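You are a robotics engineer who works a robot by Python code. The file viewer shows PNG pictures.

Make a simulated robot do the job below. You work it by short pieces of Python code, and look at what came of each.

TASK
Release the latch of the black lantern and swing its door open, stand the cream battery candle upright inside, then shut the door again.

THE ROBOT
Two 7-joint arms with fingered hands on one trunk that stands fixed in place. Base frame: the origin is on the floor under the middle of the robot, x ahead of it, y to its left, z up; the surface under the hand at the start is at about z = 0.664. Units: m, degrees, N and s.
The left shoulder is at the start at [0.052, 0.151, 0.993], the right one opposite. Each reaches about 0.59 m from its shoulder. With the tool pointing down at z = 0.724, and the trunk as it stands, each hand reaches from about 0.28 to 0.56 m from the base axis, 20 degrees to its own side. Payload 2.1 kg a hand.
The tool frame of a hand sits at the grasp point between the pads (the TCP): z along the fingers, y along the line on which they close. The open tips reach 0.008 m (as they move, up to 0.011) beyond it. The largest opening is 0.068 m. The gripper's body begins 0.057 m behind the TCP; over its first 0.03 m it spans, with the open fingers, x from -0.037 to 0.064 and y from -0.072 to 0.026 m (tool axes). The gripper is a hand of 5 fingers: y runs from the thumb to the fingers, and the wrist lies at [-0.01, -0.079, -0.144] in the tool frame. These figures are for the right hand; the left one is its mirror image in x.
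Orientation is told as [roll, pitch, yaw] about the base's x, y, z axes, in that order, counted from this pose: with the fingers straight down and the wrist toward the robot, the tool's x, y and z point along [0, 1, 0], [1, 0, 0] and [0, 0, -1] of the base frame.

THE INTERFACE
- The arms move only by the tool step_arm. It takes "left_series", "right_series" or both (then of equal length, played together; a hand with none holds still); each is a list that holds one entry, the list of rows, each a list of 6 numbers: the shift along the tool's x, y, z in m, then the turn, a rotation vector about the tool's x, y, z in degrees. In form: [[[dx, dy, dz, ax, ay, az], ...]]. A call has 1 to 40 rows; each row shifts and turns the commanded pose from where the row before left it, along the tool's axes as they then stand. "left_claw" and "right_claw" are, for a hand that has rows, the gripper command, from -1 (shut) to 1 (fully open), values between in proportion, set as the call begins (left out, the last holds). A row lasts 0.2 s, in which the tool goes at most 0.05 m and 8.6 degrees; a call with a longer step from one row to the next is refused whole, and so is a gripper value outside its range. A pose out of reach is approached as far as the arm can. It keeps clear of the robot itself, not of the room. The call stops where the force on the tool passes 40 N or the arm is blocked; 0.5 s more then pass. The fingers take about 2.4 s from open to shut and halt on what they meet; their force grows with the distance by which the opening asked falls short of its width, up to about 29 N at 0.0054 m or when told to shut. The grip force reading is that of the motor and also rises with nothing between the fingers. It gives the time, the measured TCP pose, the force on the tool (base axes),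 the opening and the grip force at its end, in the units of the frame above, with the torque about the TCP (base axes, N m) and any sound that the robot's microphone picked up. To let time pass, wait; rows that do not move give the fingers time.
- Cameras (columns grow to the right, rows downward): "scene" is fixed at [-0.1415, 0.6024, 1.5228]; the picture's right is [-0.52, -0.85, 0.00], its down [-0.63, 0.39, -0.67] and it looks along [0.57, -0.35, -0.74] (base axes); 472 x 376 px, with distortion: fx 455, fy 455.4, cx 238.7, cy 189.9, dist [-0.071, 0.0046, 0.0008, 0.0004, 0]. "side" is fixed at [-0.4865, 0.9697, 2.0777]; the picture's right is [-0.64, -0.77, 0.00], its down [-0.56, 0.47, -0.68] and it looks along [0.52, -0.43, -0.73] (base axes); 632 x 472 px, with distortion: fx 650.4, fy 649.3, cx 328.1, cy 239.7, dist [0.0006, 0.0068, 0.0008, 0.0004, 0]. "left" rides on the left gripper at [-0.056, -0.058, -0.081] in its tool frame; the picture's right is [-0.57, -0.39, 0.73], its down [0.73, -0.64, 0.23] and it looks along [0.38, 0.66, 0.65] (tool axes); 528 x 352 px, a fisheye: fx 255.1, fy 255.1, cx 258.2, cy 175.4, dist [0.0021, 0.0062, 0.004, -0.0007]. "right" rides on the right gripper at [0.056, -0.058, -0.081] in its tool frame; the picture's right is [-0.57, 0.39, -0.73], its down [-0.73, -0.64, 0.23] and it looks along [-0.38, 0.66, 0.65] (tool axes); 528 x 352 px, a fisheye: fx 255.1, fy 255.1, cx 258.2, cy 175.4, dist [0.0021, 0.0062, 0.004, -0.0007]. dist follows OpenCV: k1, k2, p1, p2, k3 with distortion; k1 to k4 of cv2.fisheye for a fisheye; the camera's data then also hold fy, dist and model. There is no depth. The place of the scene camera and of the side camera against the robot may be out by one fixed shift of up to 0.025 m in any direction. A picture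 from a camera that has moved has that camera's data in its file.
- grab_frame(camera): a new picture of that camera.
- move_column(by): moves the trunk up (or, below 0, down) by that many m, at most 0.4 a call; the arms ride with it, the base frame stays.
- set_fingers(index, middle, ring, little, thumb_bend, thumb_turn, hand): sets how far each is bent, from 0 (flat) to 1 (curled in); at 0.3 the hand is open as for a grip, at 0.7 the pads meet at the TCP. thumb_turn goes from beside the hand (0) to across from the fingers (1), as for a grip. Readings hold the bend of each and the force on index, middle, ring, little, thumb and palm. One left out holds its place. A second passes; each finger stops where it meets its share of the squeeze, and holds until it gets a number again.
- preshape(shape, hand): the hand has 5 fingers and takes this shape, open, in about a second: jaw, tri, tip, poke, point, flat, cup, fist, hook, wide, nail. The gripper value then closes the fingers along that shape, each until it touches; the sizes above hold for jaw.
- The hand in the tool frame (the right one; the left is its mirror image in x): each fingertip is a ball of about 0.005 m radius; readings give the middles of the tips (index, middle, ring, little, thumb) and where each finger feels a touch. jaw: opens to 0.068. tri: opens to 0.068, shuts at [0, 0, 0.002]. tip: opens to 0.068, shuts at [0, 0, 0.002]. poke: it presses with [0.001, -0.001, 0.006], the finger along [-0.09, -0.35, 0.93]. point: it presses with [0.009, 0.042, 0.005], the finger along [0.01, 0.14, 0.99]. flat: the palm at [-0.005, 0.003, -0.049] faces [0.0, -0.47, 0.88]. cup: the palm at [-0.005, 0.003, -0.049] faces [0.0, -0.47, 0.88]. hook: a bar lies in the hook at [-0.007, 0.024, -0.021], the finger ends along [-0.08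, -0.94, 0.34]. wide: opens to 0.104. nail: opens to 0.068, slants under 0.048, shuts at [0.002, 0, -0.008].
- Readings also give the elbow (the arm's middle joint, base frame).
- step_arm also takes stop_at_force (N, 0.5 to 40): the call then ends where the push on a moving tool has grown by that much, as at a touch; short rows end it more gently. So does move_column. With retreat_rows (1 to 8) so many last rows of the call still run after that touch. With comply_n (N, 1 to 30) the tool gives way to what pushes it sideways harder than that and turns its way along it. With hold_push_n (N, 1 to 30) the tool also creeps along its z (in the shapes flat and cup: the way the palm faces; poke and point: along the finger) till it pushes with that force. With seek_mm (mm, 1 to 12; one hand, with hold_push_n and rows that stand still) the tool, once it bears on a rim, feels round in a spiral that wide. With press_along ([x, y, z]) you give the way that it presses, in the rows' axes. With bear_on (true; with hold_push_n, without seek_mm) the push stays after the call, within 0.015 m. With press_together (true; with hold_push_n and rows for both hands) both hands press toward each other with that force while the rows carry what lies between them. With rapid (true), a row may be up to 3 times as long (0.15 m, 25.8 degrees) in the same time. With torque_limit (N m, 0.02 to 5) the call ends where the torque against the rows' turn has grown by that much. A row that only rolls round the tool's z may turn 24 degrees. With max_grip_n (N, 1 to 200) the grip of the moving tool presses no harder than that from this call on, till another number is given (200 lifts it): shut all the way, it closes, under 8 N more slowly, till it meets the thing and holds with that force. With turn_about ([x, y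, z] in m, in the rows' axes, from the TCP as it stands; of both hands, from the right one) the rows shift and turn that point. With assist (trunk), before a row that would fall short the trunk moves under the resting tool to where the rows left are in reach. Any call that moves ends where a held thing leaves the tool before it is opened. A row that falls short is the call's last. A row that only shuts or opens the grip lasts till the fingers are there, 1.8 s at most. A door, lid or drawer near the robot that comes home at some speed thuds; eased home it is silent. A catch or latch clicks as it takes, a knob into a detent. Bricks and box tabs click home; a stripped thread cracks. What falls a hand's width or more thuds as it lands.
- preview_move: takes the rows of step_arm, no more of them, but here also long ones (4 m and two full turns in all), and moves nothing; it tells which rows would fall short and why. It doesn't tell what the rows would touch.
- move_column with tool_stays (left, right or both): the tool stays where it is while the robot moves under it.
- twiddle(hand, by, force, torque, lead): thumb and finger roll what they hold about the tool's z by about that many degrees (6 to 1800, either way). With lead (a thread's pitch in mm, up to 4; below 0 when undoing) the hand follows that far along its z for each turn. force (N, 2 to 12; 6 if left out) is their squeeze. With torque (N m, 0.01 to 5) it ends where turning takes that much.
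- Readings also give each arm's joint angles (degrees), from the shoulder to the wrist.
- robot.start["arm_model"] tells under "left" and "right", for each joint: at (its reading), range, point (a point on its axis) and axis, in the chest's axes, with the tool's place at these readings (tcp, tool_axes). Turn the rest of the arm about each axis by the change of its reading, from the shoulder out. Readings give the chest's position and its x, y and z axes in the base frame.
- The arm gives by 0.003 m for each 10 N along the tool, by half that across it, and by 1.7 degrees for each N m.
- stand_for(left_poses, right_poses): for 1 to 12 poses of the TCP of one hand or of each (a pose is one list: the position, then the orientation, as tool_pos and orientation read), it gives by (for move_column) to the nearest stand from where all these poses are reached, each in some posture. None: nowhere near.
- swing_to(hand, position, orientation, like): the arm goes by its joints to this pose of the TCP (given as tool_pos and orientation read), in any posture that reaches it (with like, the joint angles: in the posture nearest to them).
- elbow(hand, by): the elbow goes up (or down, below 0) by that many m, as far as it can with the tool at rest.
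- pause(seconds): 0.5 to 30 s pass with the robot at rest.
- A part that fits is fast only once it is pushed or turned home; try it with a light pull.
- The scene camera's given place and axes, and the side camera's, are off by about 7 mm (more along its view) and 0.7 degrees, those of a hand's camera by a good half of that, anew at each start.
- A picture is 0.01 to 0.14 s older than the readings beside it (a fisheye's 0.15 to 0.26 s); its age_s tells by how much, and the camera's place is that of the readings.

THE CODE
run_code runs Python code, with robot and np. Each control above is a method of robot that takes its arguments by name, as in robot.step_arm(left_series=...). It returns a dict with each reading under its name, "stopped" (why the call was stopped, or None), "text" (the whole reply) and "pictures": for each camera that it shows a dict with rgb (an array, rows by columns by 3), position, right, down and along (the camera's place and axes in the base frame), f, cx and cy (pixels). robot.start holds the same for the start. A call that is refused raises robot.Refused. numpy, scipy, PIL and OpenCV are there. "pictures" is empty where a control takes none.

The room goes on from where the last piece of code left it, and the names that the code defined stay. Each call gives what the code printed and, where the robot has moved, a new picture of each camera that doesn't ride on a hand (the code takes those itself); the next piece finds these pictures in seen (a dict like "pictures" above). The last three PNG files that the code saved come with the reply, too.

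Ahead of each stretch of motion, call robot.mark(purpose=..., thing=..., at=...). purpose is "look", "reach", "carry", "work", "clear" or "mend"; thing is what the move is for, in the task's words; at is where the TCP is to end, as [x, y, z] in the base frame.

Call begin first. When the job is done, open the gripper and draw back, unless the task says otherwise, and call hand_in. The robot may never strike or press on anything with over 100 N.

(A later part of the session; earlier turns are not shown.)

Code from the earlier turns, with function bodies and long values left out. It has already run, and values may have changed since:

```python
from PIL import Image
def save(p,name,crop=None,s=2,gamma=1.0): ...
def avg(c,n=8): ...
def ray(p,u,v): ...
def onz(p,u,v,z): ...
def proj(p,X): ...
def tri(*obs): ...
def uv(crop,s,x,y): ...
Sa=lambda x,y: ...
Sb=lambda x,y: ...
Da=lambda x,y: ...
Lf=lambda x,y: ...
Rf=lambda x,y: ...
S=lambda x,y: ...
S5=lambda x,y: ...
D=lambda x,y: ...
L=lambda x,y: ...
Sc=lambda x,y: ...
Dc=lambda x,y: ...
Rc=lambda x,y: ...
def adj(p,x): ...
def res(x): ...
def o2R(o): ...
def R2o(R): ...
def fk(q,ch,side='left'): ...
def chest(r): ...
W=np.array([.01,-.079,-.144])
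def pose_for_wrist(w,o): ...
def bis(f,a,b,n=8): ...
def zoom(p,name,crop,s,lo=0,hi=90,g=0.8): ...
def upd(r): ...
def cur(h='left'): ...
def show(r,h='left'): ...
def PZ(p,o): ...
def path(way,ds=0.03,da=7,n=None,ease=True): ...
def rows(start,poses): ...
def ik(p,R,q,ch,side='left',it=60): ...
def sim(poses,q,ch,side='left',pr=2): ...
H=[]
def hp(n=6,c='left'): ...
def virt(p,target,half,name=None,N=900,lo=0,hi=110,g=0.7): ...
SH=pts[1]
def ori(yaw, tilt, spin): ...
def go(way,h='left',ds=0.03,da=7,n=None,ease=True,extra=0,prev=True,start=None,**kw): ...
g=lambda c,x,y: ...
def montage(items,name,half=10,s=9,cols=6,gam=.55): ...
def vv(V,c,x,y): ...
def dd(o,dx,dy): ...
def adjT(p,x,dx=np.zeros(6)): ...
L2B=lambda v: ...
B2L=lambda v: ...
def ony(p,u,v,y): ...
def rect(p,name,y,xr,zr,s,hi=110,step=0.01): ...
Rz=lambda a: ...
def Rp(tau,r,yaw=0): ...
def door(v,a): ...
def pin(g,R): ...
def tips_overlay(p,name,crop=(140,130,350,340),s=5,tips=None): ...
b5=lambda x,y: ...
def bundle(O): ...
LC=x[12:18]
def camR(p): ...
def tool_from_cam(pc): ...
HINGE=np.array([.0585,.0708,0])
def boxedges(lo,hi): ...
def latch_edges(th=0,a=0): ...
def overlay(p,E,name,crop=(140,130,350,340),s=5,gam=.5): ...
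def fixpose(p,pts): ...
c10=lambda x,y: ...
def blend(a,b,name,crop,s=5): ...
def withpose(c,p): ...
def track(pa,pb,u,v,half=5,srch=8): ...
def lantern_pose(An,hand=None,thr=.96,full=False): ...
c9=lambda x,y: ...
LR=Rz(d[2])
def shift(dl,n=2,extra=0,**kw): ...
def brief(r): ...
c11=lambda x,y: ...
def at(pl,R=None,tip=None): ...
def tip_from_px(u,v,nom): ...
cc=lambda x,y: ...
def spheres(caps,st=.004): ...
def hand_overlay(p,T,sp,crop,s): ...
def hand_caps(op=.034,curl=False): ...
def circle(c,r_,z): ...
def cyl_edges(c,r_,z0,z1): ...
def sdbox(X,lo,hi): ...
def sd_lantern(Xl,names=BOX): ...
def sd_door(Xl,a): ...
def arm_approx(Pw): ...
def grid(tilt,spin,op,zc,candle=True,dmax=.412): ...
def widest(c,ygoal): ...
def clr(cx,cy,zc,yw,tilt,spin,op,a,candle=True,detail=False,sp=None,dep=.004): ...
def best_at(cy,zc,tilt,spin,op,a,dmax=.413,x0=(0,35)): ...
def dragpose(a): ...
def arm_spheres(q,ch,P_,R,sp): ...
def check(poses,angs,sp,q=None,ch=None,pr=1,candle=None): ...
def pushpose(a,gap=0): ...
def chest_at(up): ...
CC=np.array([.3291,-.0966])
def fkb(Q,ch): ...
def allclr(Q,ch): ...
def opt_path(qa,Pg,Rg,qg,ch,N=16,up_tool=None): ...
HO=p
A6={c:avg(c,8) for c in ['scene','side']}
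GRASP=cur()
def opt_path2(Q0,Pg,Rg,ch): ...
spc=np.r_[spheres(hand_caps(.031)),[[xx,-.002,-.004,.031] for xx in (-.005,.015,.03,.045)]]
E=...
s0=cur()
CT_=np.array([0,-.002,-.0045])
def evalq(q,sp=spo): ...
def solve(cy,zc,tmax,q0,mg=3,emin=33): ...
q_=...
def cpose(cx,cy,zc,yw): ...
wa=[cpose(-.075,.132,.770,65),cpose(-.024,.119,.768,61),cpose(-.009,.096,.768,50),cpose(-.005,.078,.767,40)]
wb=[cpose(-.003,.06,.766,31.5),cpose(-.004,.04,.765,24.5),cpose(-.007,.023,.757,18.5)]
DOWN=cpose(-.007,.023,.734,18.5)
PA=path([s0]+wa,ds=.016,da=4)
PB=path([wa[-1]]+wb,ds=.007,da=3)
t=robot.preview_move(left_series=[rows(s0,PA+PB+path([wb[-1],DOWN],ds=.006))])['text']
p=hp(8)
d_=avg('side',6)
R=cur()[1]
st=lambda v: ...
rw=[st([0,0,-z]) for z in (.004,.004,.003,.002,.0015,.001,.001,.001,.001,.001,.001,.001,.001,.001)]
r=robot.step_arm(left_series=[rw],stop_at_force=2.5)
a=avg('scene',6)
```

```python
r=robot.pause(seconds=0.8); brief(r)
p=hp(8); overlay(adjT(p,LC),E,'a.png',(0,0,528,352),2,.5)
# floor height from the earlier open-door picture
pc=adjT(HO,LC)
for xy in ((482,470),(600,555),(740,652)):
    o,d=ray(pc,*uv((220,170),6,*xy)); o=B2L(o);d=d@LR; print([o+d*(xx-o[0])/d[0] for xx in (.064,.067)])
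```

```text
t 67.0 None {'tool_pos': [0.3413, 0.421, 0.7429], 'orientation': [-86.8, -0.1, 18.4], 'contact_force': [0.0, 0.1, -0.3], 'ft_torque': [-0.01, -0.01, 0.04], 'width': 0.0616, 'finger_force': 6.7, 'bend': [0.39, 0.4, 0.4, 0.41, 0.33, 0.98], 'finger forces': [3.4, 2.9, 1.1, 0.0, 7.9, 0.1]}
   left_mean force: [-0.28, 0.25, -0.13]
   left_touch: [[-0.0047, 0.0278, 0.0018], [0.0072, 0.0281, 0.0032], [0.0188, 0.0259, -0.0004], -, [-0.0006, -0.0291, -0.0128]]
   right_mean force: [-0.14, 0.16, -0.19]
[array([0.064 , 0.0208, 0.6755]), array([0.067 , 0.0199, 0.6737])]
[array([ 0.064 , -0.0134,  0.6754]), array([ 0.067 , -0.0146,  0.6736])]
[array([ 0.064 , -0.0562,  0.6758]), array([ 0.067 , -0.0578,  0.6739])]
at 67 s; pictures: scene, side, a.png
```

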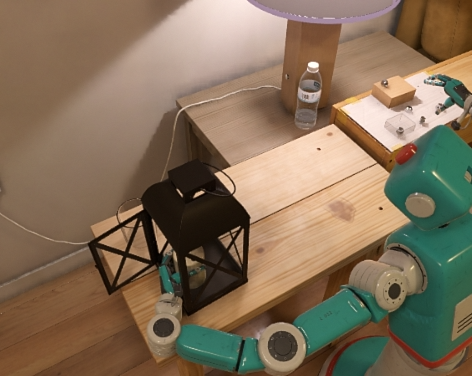

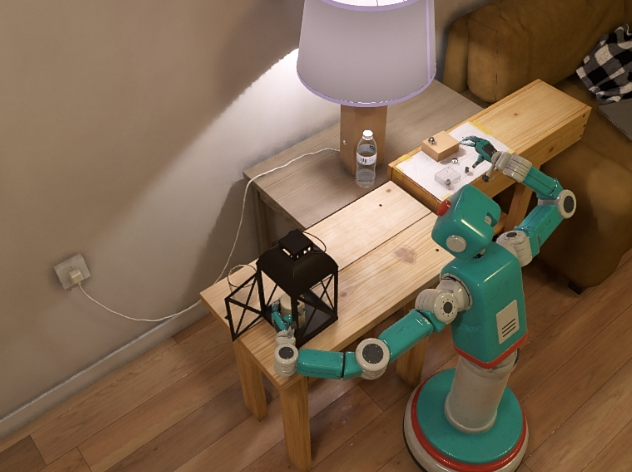

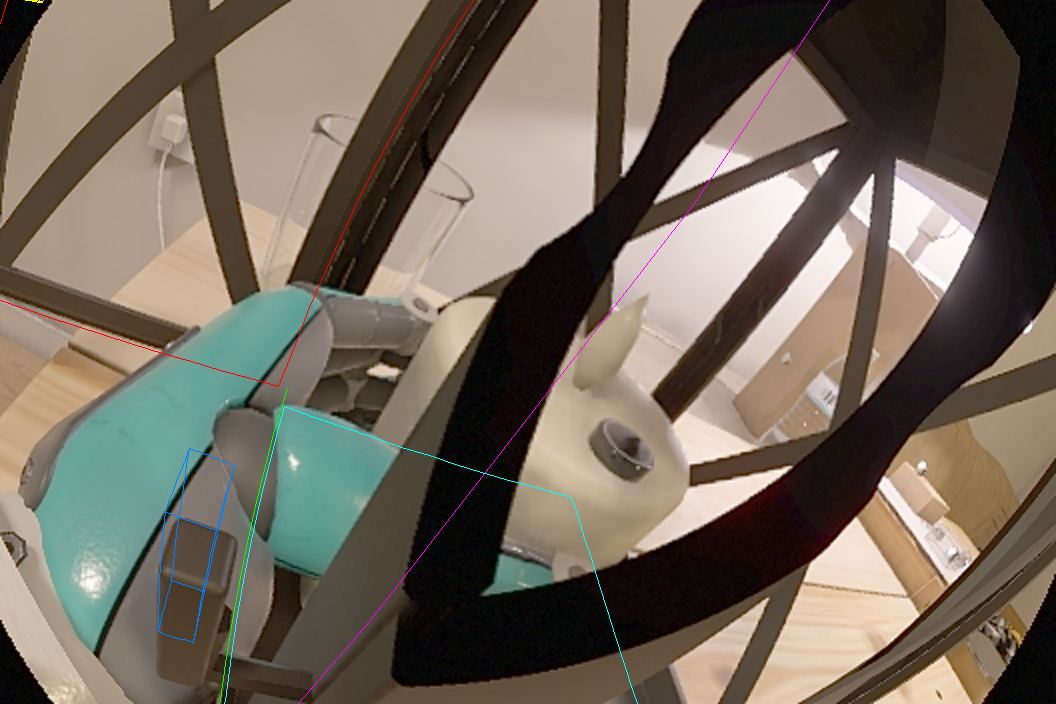

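```python
s0=cur(); CANDLE=s0[0]+s0[1]@CT_; CC_old=CC.copy(); CC=CANDLE[:2]
spw=spheres(hand_caps(.0365),.005)
def outpose(s,yw,lat,z): R=ori(yw,3,0); P_=CANDLE-R@(CT_+[0,-lat,s]); P_[2]=z; return P_,R
def c2(P_,R):
    X=P_+spw[:,:3]@R.T; Xl=B2L(X); r_=spw[:,3]
    return (sd_lantern(Xl)-r_).min(),(sd_door(Xl,81)-r_).min(),(np.linalg.norm(X[:,:2]-CC,axis=1)-.03-r_).min(),np.linalg.norm(P_+R@W-SH)
for s in (0,.008,.016,.024,.034,.046,.06):
    best=None
    for yw in np.arange(18,60,1.):
        for lat in np.arange(-.006,.05,.001):
            a,b,c,d=c2(*outpose(s,yw,lat,.745))
            sc=min(a,b,c+.006) if d<.407 else -1
            if best is None or sc>best[0]: best=(sc,yw,lat,a,b,c,d)
    print(s,np.round(best,4),B2L(outpose(s,best[1],best[2],.745)[0]))
```

```text
0 [ 0.0081 18.     -0.005   0.0081  0.0243  0.0026  0.4003] [-0.0069  0.0192  0.745 ]
0.008 [ 0.0097 19.     -0.003   0.0097  0.0225  0.004   0.4053] [-0.0072  0.0274  0.745 ]
0.016 [ 0.008  22.      0.002   0.008   0.0197  0.0026  0.4067] [-0.0053  0.0365  0.745 ]
0.024 [ 0.0067 26.      0.007   0.0067  0.0168  0.0014  0.4049] [-0.0048  0.0458  0.745 ]
0.034 [ 0.0076 30.      0.015   0.0083  0.0133  0.0016  0.4063] [-0.0038  0.0583  0.745 ]
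0.046 [ 0.0115 52.      0.049   0.014   0.0152  0.0055  0.3745] [-0.0037  0.09    0.745 ]
0.06 [ 0.0141 46.      0.048   0.0141  0.0148  0.0191  0.3994] [-0.0072  0.099   0.745 ]
at 67 s; pictures: none, as the robot has not moved
```

```python
wo=[outpose(.008,19.5,-.001,.745),outpose(.016,22,.001,.746),outpose(.024,25.5,.004,.747),outpose(.034,30,.011,.748),outpose(.046,37.5,.024,.749),outpose(.06,49,.046,.75)]
robot.mark(purpose='clear',thing='cream battery candle',at=wo[-1][0].tolist())
r=robot.step_arm(left_series=[[[0]*6]*2],left_claw=0.42); show(r)
PO=path([s0]+wo,ds=.007,da=3)
check(PO,[81]*99,spw,candle=True,pr=2)
print(robot.preview_move(left_series=[rows(s0,PO)])['text'])
a=avg('scene',6); save(a,'b.png',(70,200,290,376),5,.55)
```

```text
t 68.5 stopped None
   left_tool_pos: [0.3417, 0.4204, 0.7421]
   left_orientation: [-86.8, 0.0, 18.4]
   left_contact_force: [0.8, -0.1, -0.5]
   left_mean force: [-0.08, 0.02, 0.13]
   left_ft_torque: [-0.01, 0.0, -0.04]
   left_width: 0.072
   left_finger_force: 0.0
   left_shape: wide
   left_bend: [0.29, 0.27, 0.27, 0.25, 0.24, 0.97]
   left_finger forces: [0.0, 0.1, 0.0, 0.0, 0.0, 0.0]
   left_fingertips: [[-0.0041, 0.0411, 0.0001], [0.0077, 0.042, 0.0008], [0.0184, 0.0427, -0.0015], [0.0278, 0.0405, -0.015], [0.0, -0.0422, 0.0001]]
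   left_joint angles: [158.7, 100.0, -126.9, 52.0, 163.9, -80.6, 2.7]
   left_elbow: [0.0953, 0.3702, 0.7321]
   left joints allow a turn about the tool's z of: [0.0, -60.0]
   trunk travel left (down, up): [-0.001, 0.903]
   chest position: [0.0793, 0.0003, 0.7609]
   chest axes: [[0.9399, -0.0003, -0.3415], [0.0, 1.0, -0.0008], [0.3415, 0.0008, 0.9399]]
0 [0.34  0.424 0.744] q [ 166   98 -135   48  164  -82    2] e0.000 d0.405 lant 0.010 door 0.020 tab 0.033 cand 0.000 el [0.1  0.37 0.73] 
2 [0.336 0.437 0.746] q [ 167   99 -133   45  162  -82    3] e0.000 d0.407 lant 0.007 door 0.021 tab 0.035 cand 0.004 el [0.1  0.37 0.73] 
4 [0.335 0.45  0.747] q [ 165  102 -126   47  156  -78    6] e0.000 d0.405 lant 0.004 door 0.018 tab 0.038 cand 0.004 el [0.09 0.37 0.73] 
6 [0.334 0.463 0.748] q [ 164  104 -121   49  151  -74    9] e0.000 d0.403 lant 0.006 door 0.017 tab 0.041 cand 0.005 el [0.09 0.37 0.72] 
8 [0.333 0.476 0.749] q [ 162  106 -115   53  146  -68   12] e0.000 d0.399 lant 0.006 door 0.017 tab 0.045 cand 0.008 el [0.08 0.37 0.72] 
10 [0.33  0.488 0.75 ] q [ 160  109 -111   57  142  -62   15] e0.000 d0.394 lant 0.008 door 0.019 tab 0.047 cand 0.014 el [0.07 0.36 0.71] 
12 [0.328 0.497 0.75 ] q [ 158  111 -108   60  139  -58   17] e0.000 d0.389 lant 0.009 door 0.021 tab 0.048 cand 0.019 el [0.06 0.36 0.71] 
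every row is in reach
left fingertips at the last pose, as now bent (base frame): [[0.355, 0.526, 0.753], [0.356, 0.528, 0.742], [0.354, 0.529, 0.73], [0.341, 0.537, 0.722], [0.3, 0.465, 0.749]]
at 69 s; pictures: scene, side, b.png
```

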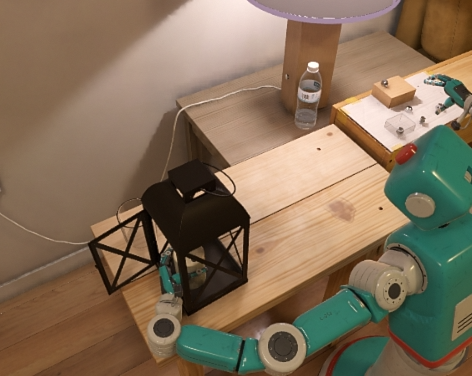

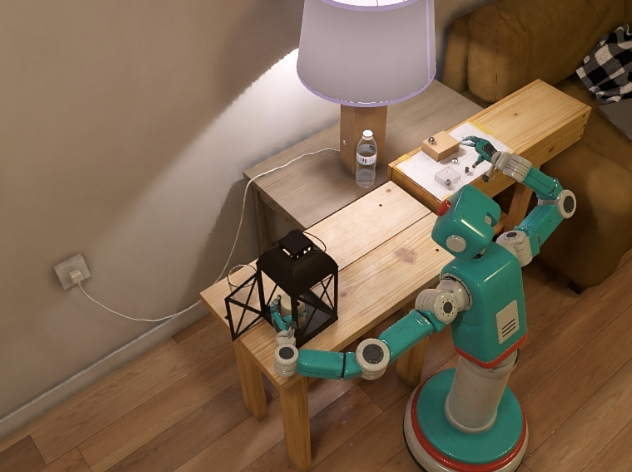

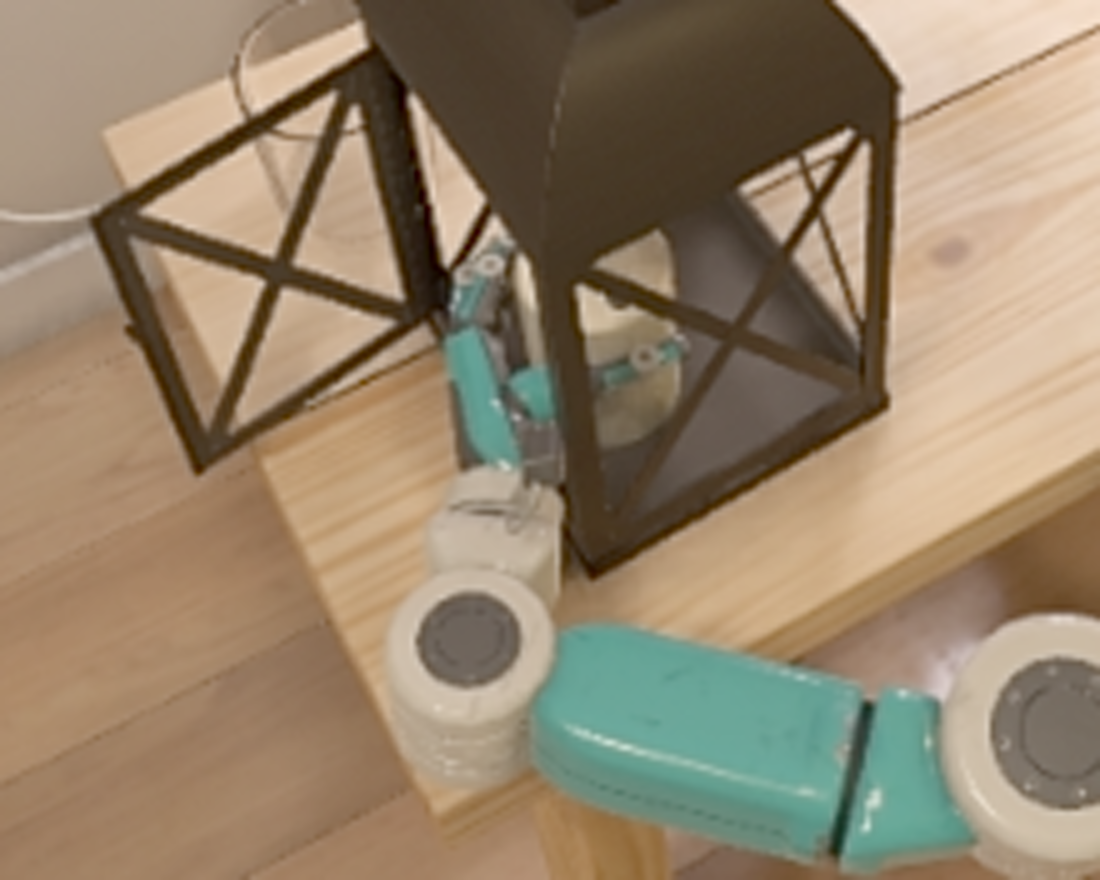

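```python
wo=[outpose(.008,19.5,-.001,.745),outpose(.016,22,.0015,.746),outpose(.024,25.5,.005,.747),outpose(.034,30,.0125,.748),outpose(.046,37.5,.027,.749),outpose(.059,49,.049,.75),(L2B([-.014,.135,.753]),ori(72,3,0))]
PO=path([s0]+wo,ds=.007,da=3.5)
check(PO,[81]*99,spw,candle=True,pr=2)
t=robot.preview_move(left_series=[rows(s0,PO)])['text']; print(t)
if 'every row' in t:
    r=robot.step_arm(left_series=[rows(s0,PO)],stop_at_force=2.5); brief(r)
    p=hp(8); overlay(adjT(p,LC),latch_edges(88,81)+cyl_edges(CC,.03,.675,.761),'a.png',(0,0,528,352),2,.5)
    A7={c:avg(c,8) for c in ['scene','side']}; blend(A6['scene'],A7['scene'],'b.png',(70,150,290,376),4)
```

```text
0 [0.339 0.424 0.744] q [ 166   98 -134   48  164  -82    2] e0.000 d0.405 lant 0.010 door 0.020 tab 0.033 cand 0.000 el [0.1  0.37 0.73] 
2 [0.337 0.437 0.746] q [ 167   99 -133   45  162  -82    3] e0.000 d0.408 lant 0.007 door 0.020 tab 0.035 cand 0.003 el [0.1  0.37 0.73] 
4 [0.336 0.451 0.748] q [ 166  101 -127   46  156  -78    6] e0.000 d0.406 lant 0.005 door 0.017 tab 0.038 cand 0.003 el [0.1  0.37 0.73] 
6 [0.336 0.465 0.748] q [ 165  103 -122   48  152  -74    8] e0.000 d0.405 lant 0.008 door 0.015 tab 0.041 cand 0.004 el [0.09 0.37 0.73] 
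8 [0.335 0.479 0.749] q [ 163  105 -117   51  147  -68   11] e0.000 d0.401 lant 0.010 door 0.014 tab 0.045 cand 0.008 el [0.08 0.37 0.72] 
10 [0.332 0.493 0.75 ] q [ 160  109 -112   56  142  -62   15] e0.000 d0.395 lant 0.011 door 0.017 tab 0.047 cand 0.015 el [0.07 0.36 0.71] 
12 [0.329 0.505 0.75 ] q [ 157  112 -108   62  138  -54   19] e0.000 d0.387 lant 0.015 door 0.020 tab 0.048 cand 0.022 el [0.06 0.36 0.71] 
14 [0.327 0.517 0.751] q [ 154  115 -105   67  133  -46   24] e0.000 d0.378 lant 0.021 door 0.023 tab 0.051 cand 0.028 el [0.05 0.36 0.7 ] 
16 [0.325 0.528 0.752] q [ 149  117 -103   73  128  -36   30] e0.000 d0.368 lant 0.028 door 0.026 tab 0.052 cand 0.034 el [0.04 0.36 0.7 ] 
18 [0.325 0.535 0.753] q [ 145  118 -101   77  124  -29   37] e0.000 d0.361 lant 0.034 door 0.029 tab 0.053 cand 0.039 el [0.03 0.35 0.71] 
every row is in reach
left fingertips at the last pose, as now bent (base frame): [[0.338, 0.572, 0.756], [0.338, 0.573, 0.745], [0.336, 0.574, 0.733], [0.321, 0.577, 0.725], [0.311, 0.494, 0.752]]
t 73.8 None {'tool_pos': [0.3252, 0.5333, 0.7509], 'orientation': [-86.9, 0.1, 71.8], 'contact_force': [-0.2, -0.5, -0.4], 'ft_torque': [0.02, 0.01, -0.01], 'width': 0.072, 'finger_force': 0.0, 'bend': [0.29, 0.27, 0.27, 0.24, 0.21, 0.97], 'finger forces': [0.0, 0.1, 0.0, 0.1, 0.0, 0.0]}
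at 74 s; pictures: scene, side, a.png, b.png
```

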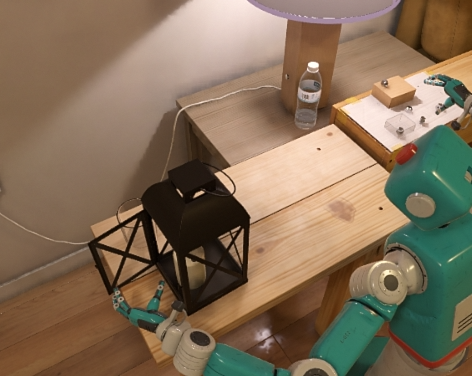

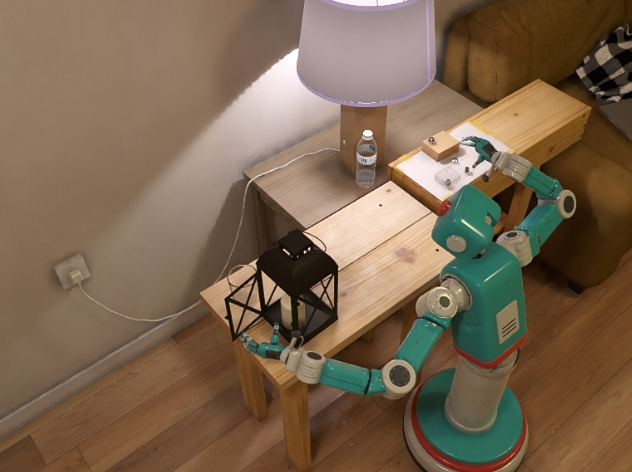

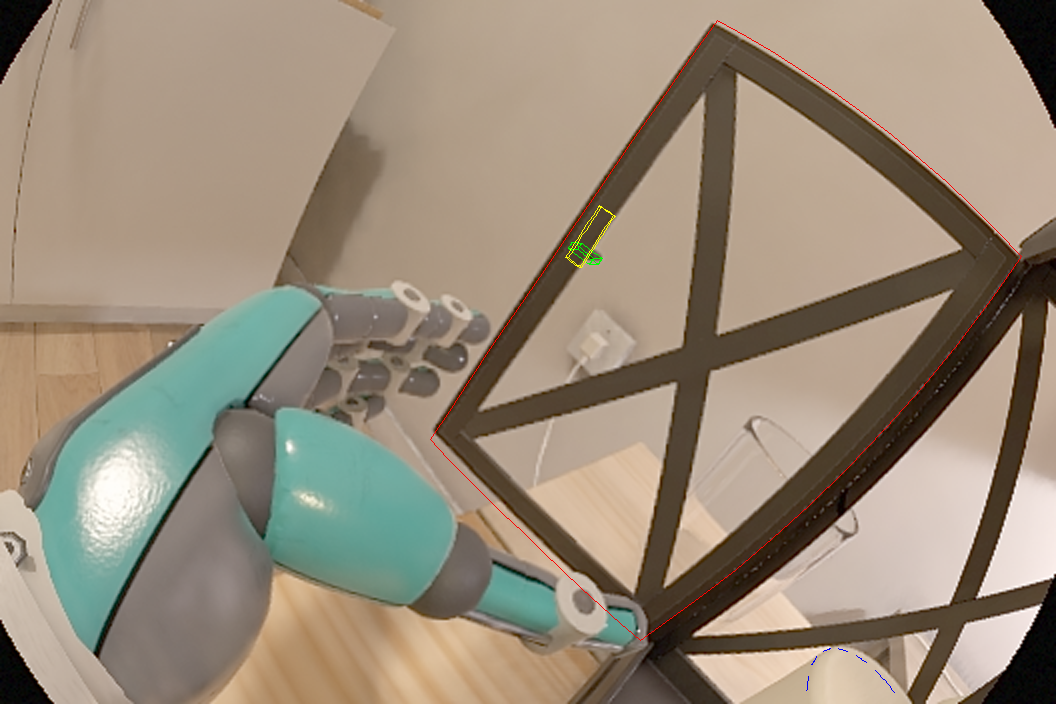

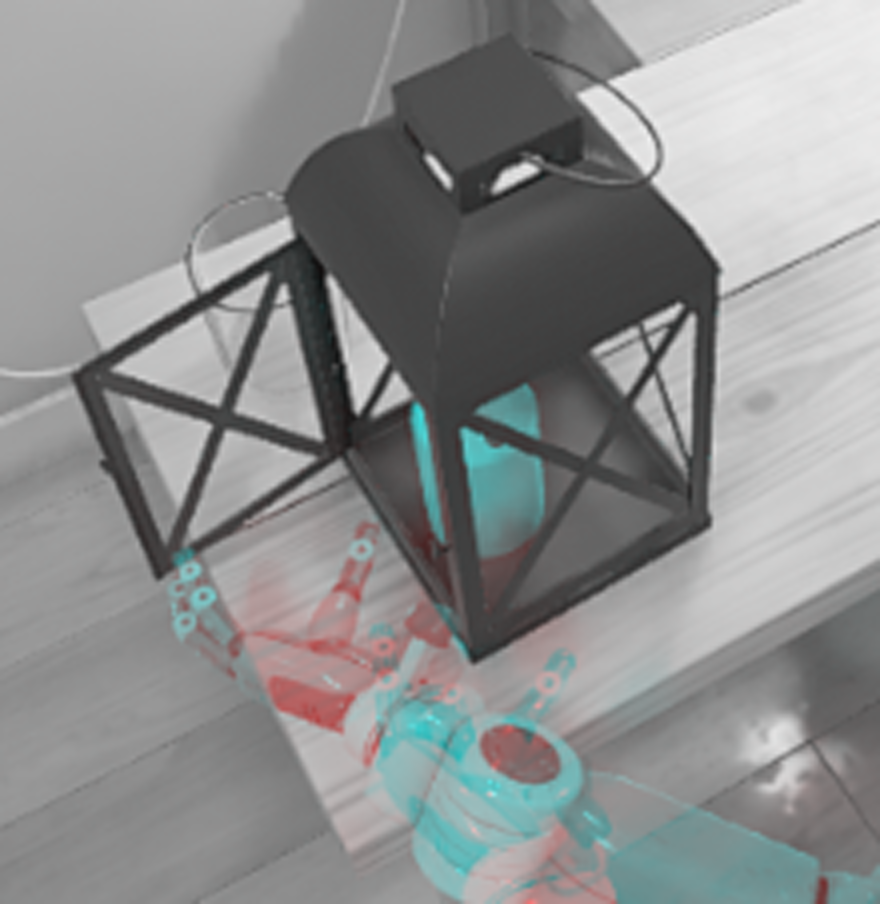

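```python
robot.mark(purpose='reach',thing='door of the black lantern',at=door([-.057,.079,.81],81).tolist())
r=robot.preshape(shape='poke',hand='left'); show(r)
p=hp(8); tips_overlay(p,'b.png')
a=avg('scene',6); save(a,'c.png',(90,250,230,376),7,.7)
```

```text
t 75.4 stopped None
   left_tool_pos: [0.3252, 0.5333, 0.7508]
   left_orientation: [-86.8, 0.1, 71.9]
   left_contact_force: [-0.1, 1.3, 0.3]
   left_ft_torque: [-0.01, -0.01, -0.01]
   left_width: 0.0004
   left_finger_force: 0.2
   left_shape: poke
   left_bend: [0.7, 0.9, 0.91, 0.91, 1.0, 0.94]
   left_finger forces: [0.0, 0.0, 0.0, 0.1, 0.0, 0.0]
   left_fingertips: [[-0.0016, 0.002, 0.0034], [0.0064, -0.0018, -0.028], [0.0168, -0.0048, -0.0325], [0.0259, -0.0063, -0.0356], [-0.0073, 0.0005, -0.0237]]
   left_joint angles: [137.0, 118.2, -98.8, 78.8, 130.7, -25.8, 33.8]
   left_elbow: [0.0237, 0.3577, 0.7122]
   trunk travel left (down, up): [-0.001, 0.903]
   chest position: [0.079, 0.0003, 0.7609]
   chest axes: [[0.94, -0.0003, -0.3411], [0.0, 1.0, -0.0007], [0.3411, 0.0007, 0.94]]
at 75 s; pictures: scene, side, b.png, c.png
```

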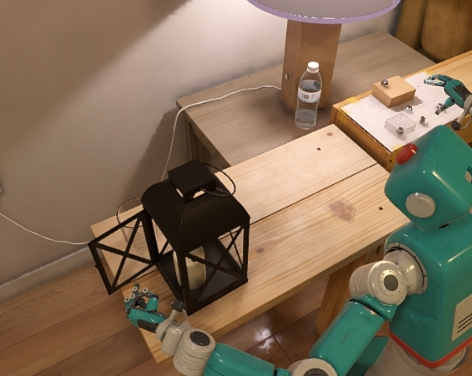

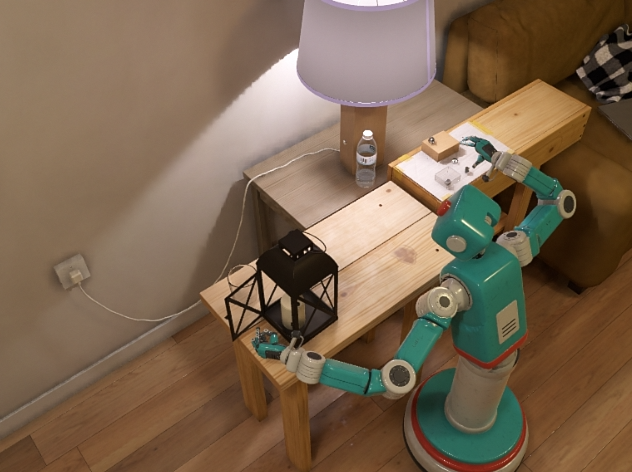

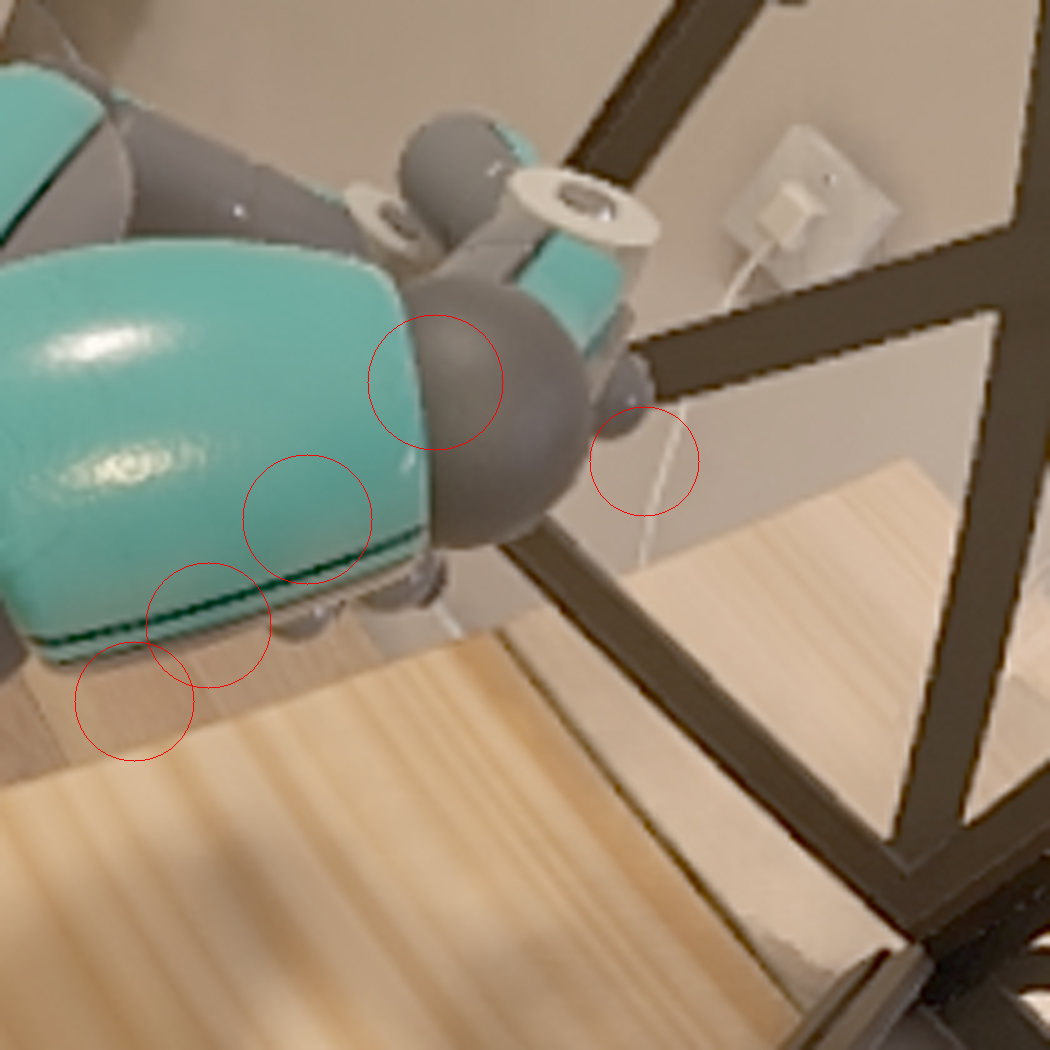

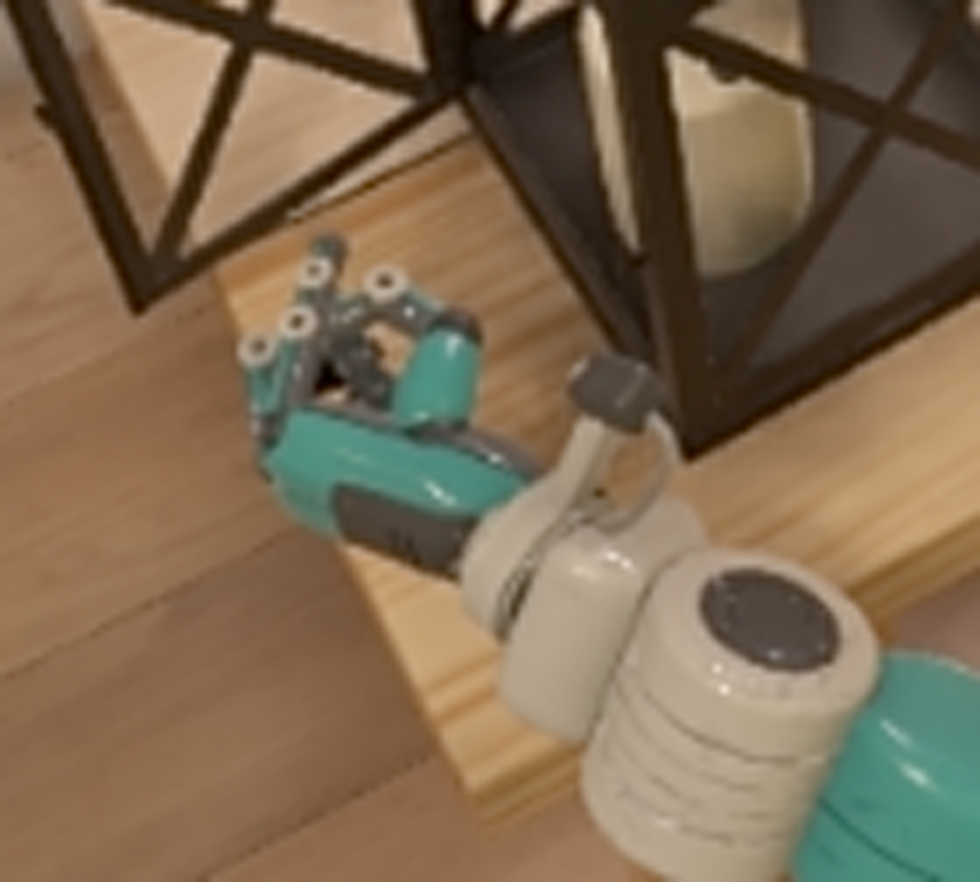

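```python
pk=[([.01,-.052,-.108],[.01,-.045,-.099],.022)]+[([.01+(xx-.01)*.7,-.03,-.081],[xx,.019,-.047],.010) for xx in (-.006,.003,.012,.021,.029)]
pk+=[([-.056,-.064,-.084],[-.056,-.064,-.084],.012),([-.056,-.064,-.084],[-.008,-.052,-.09],.006),([-.045,-.073,-.088],[-.004,-.062,-.092],.004)]
pk+=[([-.003,-.012,-.054],[-.005,-.022,-.03],.008),([-.005,-.022,-.03],[-.007,-.009,-.018],.006),([-.007,-.009,-.018],[-.007,0,-.024],.005)]
for xx,dz in ((.006,0),(.017,-.003),(.026,-.008)): pk+=[([xx,.022,-.042],[xx,.018,-.018+dz],.006),([xx,.018,-.018+dz],[xx,.002,-.017+dz],.0055)]
IDP=np.array([-.001,.0015,.003])
pk+=[([-.003,.022,-.042],[-.002,.014,-.021],.0055),([-.002,.014,-.021],[-.001,.006,-.008],.005),([-.001,.006,-.008],IDP,.0047)]
spk=spheres(pk,.002); s0=cur(); ZC=.822
def fpose(dx,dy,a,yw,z=ZC,tilt=12): R=ori(yw,tilt,0); return (door([dx,dy,z],a)-R@IDP,R)
wr=[(L2B([.004,.178,.795]),ori(80,9,0)),fpose(-.070,.058,81,84),fpose(-.067,.076,81,84),fpose(-.060,.0785,81,83)]
PR=path([s0]+wr[:2],ds=.018,ease=False)+path(wr[1:],ds=.006,ease=False)
angs=[79,76,72,67,61,55,49,43,37,31,25,20,15,11,8,6]
def cpz(a): return fpose(np.interp(a,[0,30,70,81],[-.052,-.053,-.058,-.0585]),np.interp(a,[0,55,81],[.0743,.0743,.076]),a,np.interp(a,[0,20,50,81],[37,52,72,83]))
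PC=[cpz(a) for a in angs]
check(PR+PC+[cpz(0)],[81]*len(PR)+angs+[0],spk)
print(robot.preview_move(left_series=[rows(s0,PR+PC+[cpz(0)])])['text'])
```

```text
0 [0.327 0.547 0.762] q [134 114 -96  73 129 -26  36] e0.000 d0.368 lant 0.043 door 0.043 tab 0.065 cand 9.000 el [0.04 0.36 0.73] 
1 [0.331 0.559 0.773] q [129 110 -91  68 125 -27  40] e0.000 d0.376 lant 0.045 door 0.037 tab 0.080 cand 9.000 el [0.05 0.36 0.74] 
2 [0.336 0.57  0.785] q [125 107 -85  64 121 -29  44] e0.000 d0.384 lant 0.048 door 0.030 tab 0.095 cand 9.000 el [0.06 0.37 0.75] 
3 [0.342 0.58  0.797] q [121 102 -79  58 114 -31  48] e0.000 d0.392 lant 0.049 door 0.023 tab 0.109 cand 9.000 el [0.07 0.37 0.76] 
4 [0.349 0.589 0.809] q [119  97 -72  52 106 -35  51] e0.000 d0.400 lant 0.054 door 0.015 tab 0.103 cand 9.000 el [0.09 0.37 0.76] 
5 [0.358 0.596 0.822] q [121  91 -65  44  96 -40  52] e0.000 d0.408 lant 0.048 door 0.011 tab 0.090 cand 9.000 el [0.11 0.37 0.77] 
6 [0.365 0.596 0.822] q [121  89 -64  42  95 -39  51] e0.000 d0.410 lant 0.043 door 0.008 tab 0.086 cand 9.000 el [0.12 0.37 0.77] [-0.001  0.001  0.003]
7 [0.37  0.597 0.822] q [121  87 -64  40  95 -39  51] e0.000 d0.412 lant 0.040 door 0.007 tab 0.084 cand 9.000 el [0.12 0.37 0.77] [-0.001  0.002  0.003]
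8 [0.375 0.597 0.822] q [122  86 -64  38  95 -39  50] e0.000 d0.413 lant 0.037 door 0.007 tab 0.082 cand 9.000 el [0.13 0.37 0.77] [-0.001  0.002  0.003]
9 [0.378 0.596 0.822] q [122  85 -63  37  95 -40  48] e0.000 d0.415 lant 0.036 door 0.005 tab 0.080 cand 9.000 el [0.13 0.36 0.78] [-0.007 -0.009 -0.018]
10 [0.38  0.59  0.822] q [121  86 -64  40  95 -39  51] e0.000 d0.412 lant 0.032 door 0.003 tab 0.081 cand 9.000 el [0.13 0.37 0.77] [-0.007 -0.009 -0.018]
11 [0.374 0.588 0.822] q [120  89 -65  44  97 -39  52] e0.000 d0.409 lant 0.036 door 0.001 tab 0.085 cand 9.000 el [0.12 0.37 0.77] [-0.001  0.003 -0.001]
12 [0.368 0.586 0.822] q [120  90 -64  45  99 -40  50] e0.000 d0.408 lant 0.042 door 0.001 tab 0.088 cand 9.000 el [0.11 0.37 0.77] [-0.001  0.002  0.001]
13 [0.36  0.584 0.822] q [120  92 -64  46 102 -42  48] e0.000 d0.407 lant 0.050 door 0.001 tab 0.092 cand 9.000 el [0.11 0.37 0.77] [-0.001  0.002  0.001]
14 [0.35  0.58  0.822] q [120  95 -65  48 105 -43  46] e0.000 d0.404 lant 0.050 door 0.000 tab 0.098 cand 9.000 el [0.1  0.37 0.77] [-0.001  0.002  0.001]
15 [0.339 0.574 0.822] q [120  98 -65  51 108 -45  44] e0.000 d0.401 lant 0.049 door 0.000 tab 0.105 cand 9.000 el [0.09 0.37 0.76] [-0.001  0.002  0.001]
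16 [0.329 0.566 0.822] q [121 100 -66  54 111 -47  43] e0.000 d0.398 lant 0.049 door -0.000 tab 0.113 cand 9.000 el [0.08 0.37 0.76] [-0.001  0.002  0.001]
17 [0.32  0.558 0.822] q [122 103 -66  56 113 -49  41] e0.000 d0.395 lant 0.050 door -0.000 tab 0.119 cand 9.000 el [0.07 0.37 0.76] [-0.001  0.002  0.001]
18 [0.313 0.55  0.822] q [123 104 -66  55 117 -54  37] e0.000 d0.396 lant 0.055 door 0.000 tab 0.121 cand 9.000 el [0.06 0.37 0.76] [-0.001  0.001  0.003]
19 [0.306 0.54  0.822] q [124 104 -66  54 119 -58  34] e0.000 d0.397 lant 0.058 door 0.000 tab 0.122 cand 9.000 el [0.06 0.37 0.76] [-0.001  0.001  0.003]
20 [0.3   0.531 0.822] q [125 104 -65  54 122 -63  32] e0.000 d0.397 lant 0.051 door 0.000 tab 0.122 cand 9.000 el [0.06 0.37 0.76] [-0.001  0.002  0.003]
21 [0.295 0.52  0.822] q [126 105 -65  53 124 -67  30] e0.000 d0.398 lant 0.044 door 0.000 tab 0.122 cand 9.000 el [0.06 0.37 0.76] [-0.001  0.002  0.003]
22 [0.291 0.511 0.822] q [126 105 -65  53 125 -70  28] e0.000 d0.398 lant 0.039 door 0.000 tab 0.122 cand 9.000 el [0.06 0.37 0.76] [-0.001  0.002  0.003]
23 [0.289 0.502 0.822] q [127 104 -65  52 127 -74  27] e0.000 d0.400 lant 0.030 door 0.000 tab 0.122 cand 9.000 el [0.06 0.37 0.76] [-0.001  0.001  0.003]
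24 [0.287 0.495 0.822] q [127 104 -65  51 128 -77  25] e0.000 d0.401 lant 0.022 door 0.000 tab 0.120 cand 9.000 el [0.06 0.37 0.76] [-0.001  0.002  0.003]
25 [0.287 0.489 0.822] q [127 103 -65  51 129 -79  25] e0.000 d0.401 lant 0.016 door 0.000 tab 0.119 cand 9.000 el [0.06 0.37 0.76] [-0.001  0.001  0.003]
26 [0.286 0.485 0.822] q [128 103 -65  50 130 -80  24] e0.000 d0.402 lant 0.013 door 0.000 tab 0.119 cand 9.000 el [0.07 0.37 0.76] [-0.001  0.001  0.003]
27 [0.286 0.474 0.822] q [128 102 -65  50 132 -84  23] e0.000 d0.403 lant 0.003 door 0.000 tab 0.116 cand 9.000 el [0.07 0.37 0.76] [-0.001  0.002  0.003]
every row is in reach
left fingertips at the last pose, as now bent (base frame): [[0.289, 0.473, 0.823], [0.266, 0.496, 0.822], [0.26, 0.499, 0.812], [0.256, 0.503, 0.804], [0.273, 0.493, 0.834]]
at 75 s; pictures: scene, side
```

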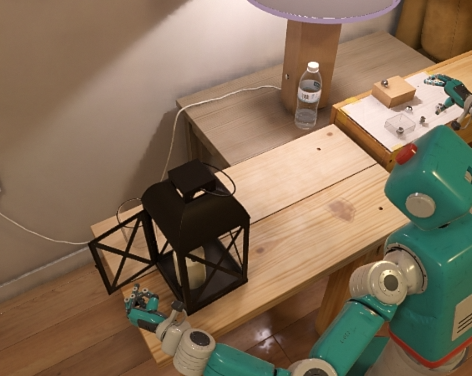

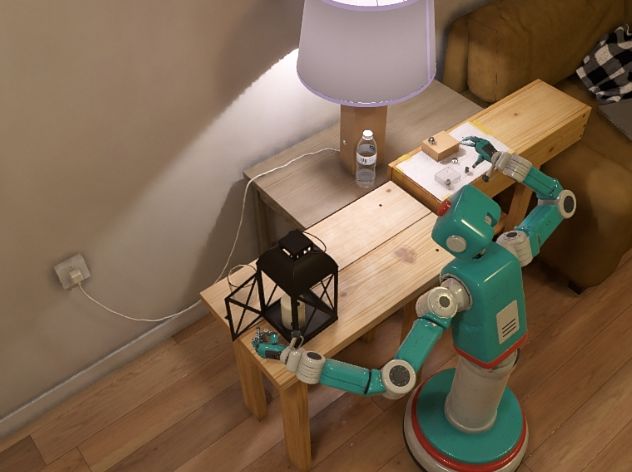

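```python
wr[2]=fpose(-.067,.0745,81,85); wr[3]=fpose(-.060,.0775,81,84)
PR=path([s0]+wr[:2],ds=.018,ease=False)+path(wr[1:],ds=.005,ease=False)
r=robot.step_arm(left_series=[rows(s0,PR)]); brief(r); print(wr[3][0],r['left_fingertips'])
p=hp(8); overlay(adjT(p,LC),latch_edges(88,81),'a.png',(170,110,380,320),5,.5)
a=avg('scene',6); save(a,'c.png',(60,210,200,330),7,.7)
```

```text
t 78.0 None {'tool_pos': [0.3769, 0.591, 0.8229], 'orientation': [-77.9, 0.0, 84.0], 'contact_force': [0.2, -0.3, 0.4], 'ft_torque': [0.01, 0.02, -0.01], 'width': 0.0004, 'finger_force': 0.2, 'bend': [0.71, 0.93, 0.95, 0.95, 1.0, 1.0], 'finger forces': [0.0, 0.1, 0.0, 0.0, 0.1, 0.1]}
[0.3795 0.5901 0.8216] [[-0.001, 0.0012, 0.0016], [0.0058, -0.002, -0.0311], [0.0156, -0.0048, -0.0364], [0.0254, -0.0057, -0.0402], [-0.0037, -0.0024, -0.0267]]
at 78 s; pictures: scene, side, a.png, c.png
```

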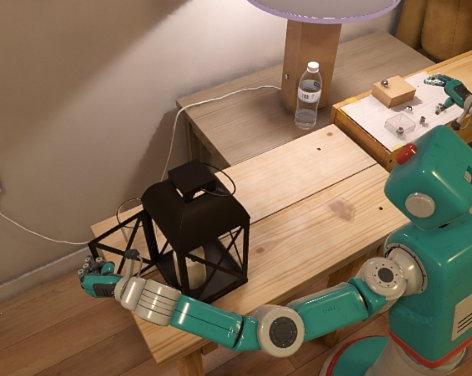

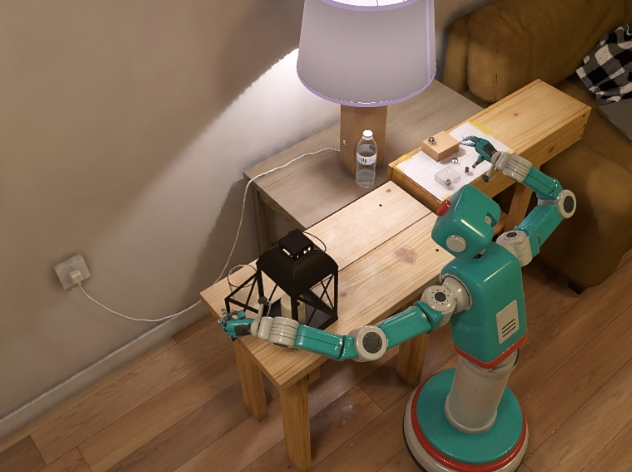

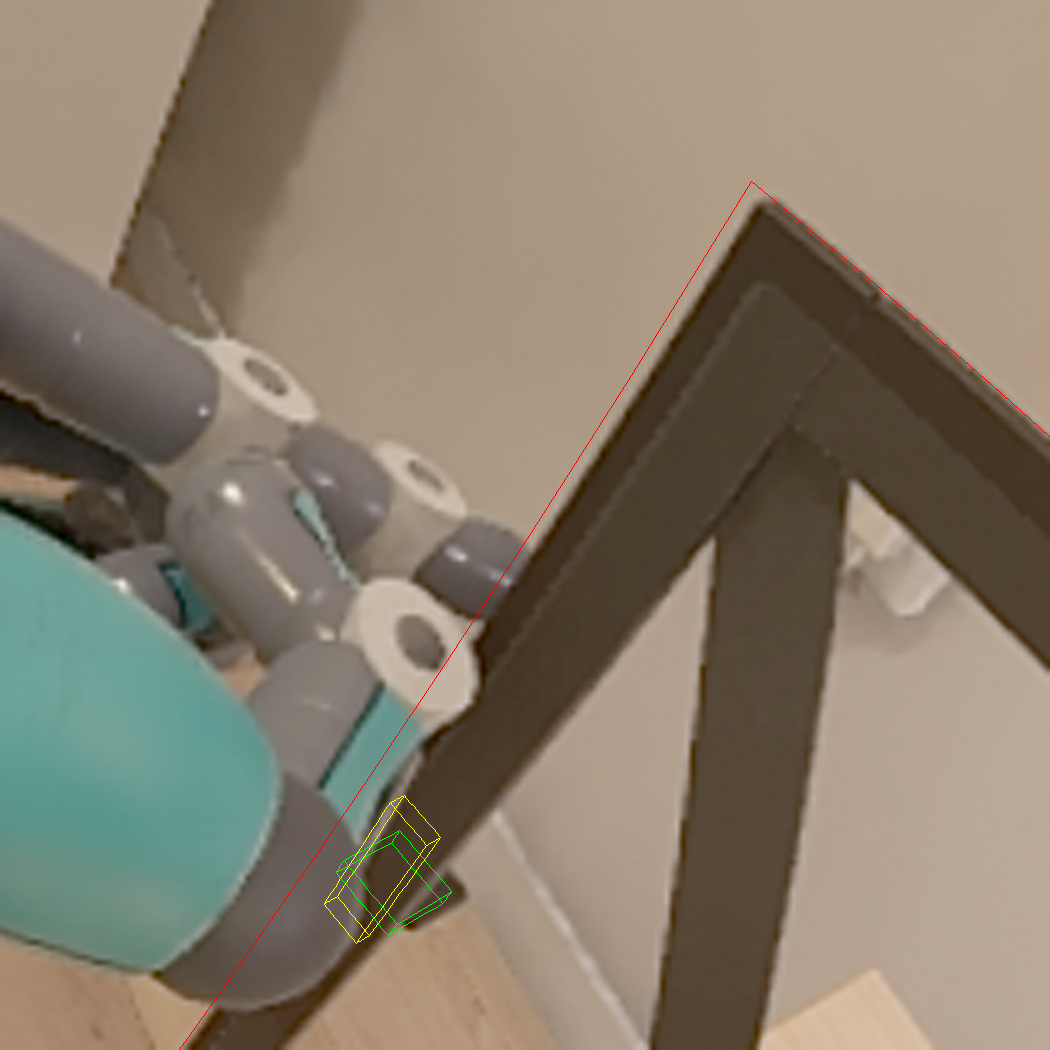

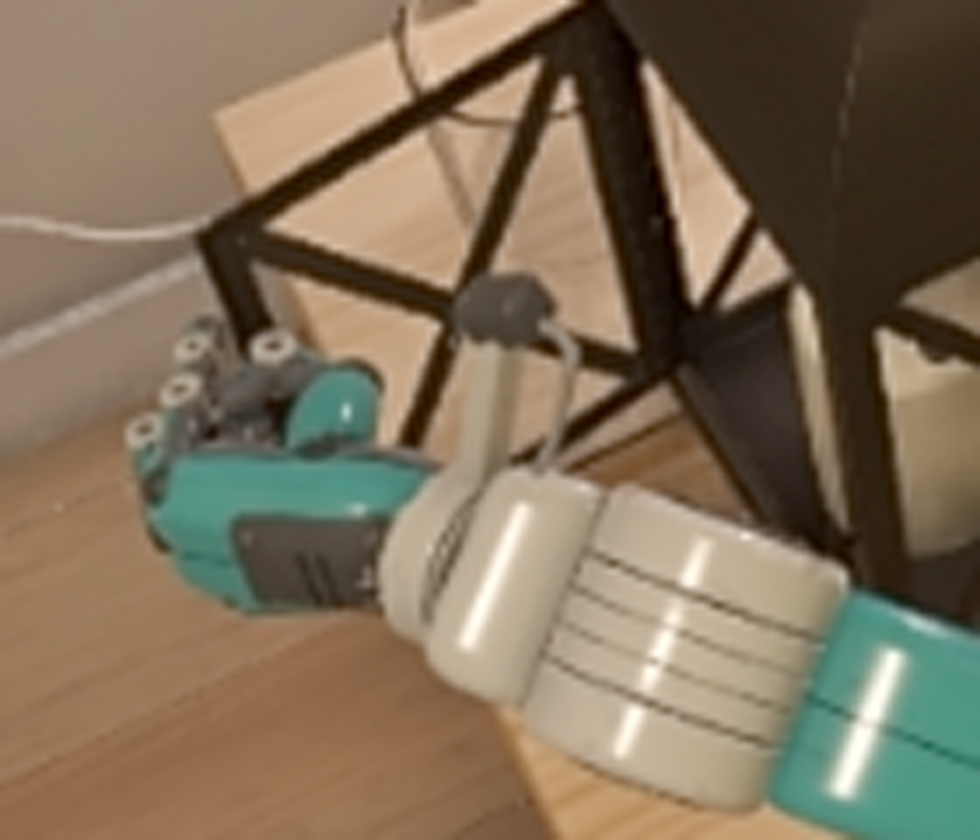

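```python
IDP=np.array([-.001,.0012,.002])
T=tool_from_cam(adjT(H[-1],LC)); print(T[0],cur()[0])
s=(T[0]+[0,.001,0],cur()[1]); tl=B2L(s[0]+s[1]@IDP); print('tip in door frame',HINGE+(tl-HINGE)@Rz(81).T)
PC=[fpose(-.0595,.0765,81,83.5)]+[cpz(a) for a in angs]
robot.mark(purpose='work',thing='door of the black lantern',at=cpz(0)[0].tolist())
r=robot.step_arm(left_series=[rows(s,PC[:6])],stop_at_force=3); brief(r)
p=hp(8); overlay(adjT(p,LC),latch_edges(88,61),'a.png',(170,110,380,320),5,.5)
```

```text
[0.3781 0.5915 0.8234] [0.3769 0.591  0.8229]
tip in door frame [-0.0626  0.0756  0.824 ]
t 80.3 None {'tool_pos': [0.3409, 0.5714, 0.8201], 'orientation': [-78.3, -0.1, 76.0], 'contact_force': [0.4, 0.2, 0.7], 'ft_torque': [-0.02, 0.0, -0.02], 'width': 0.0004, 'finger_force': 0.0, 'bend': [0.71, 0.93, 0.95, 0.95, 1.0, 1.0], 'finger forces': [0.0, 0.0, 0.1, 0.0, 0.1, 0.0]}
at 80 s; pictures: scene, side, a.png
```

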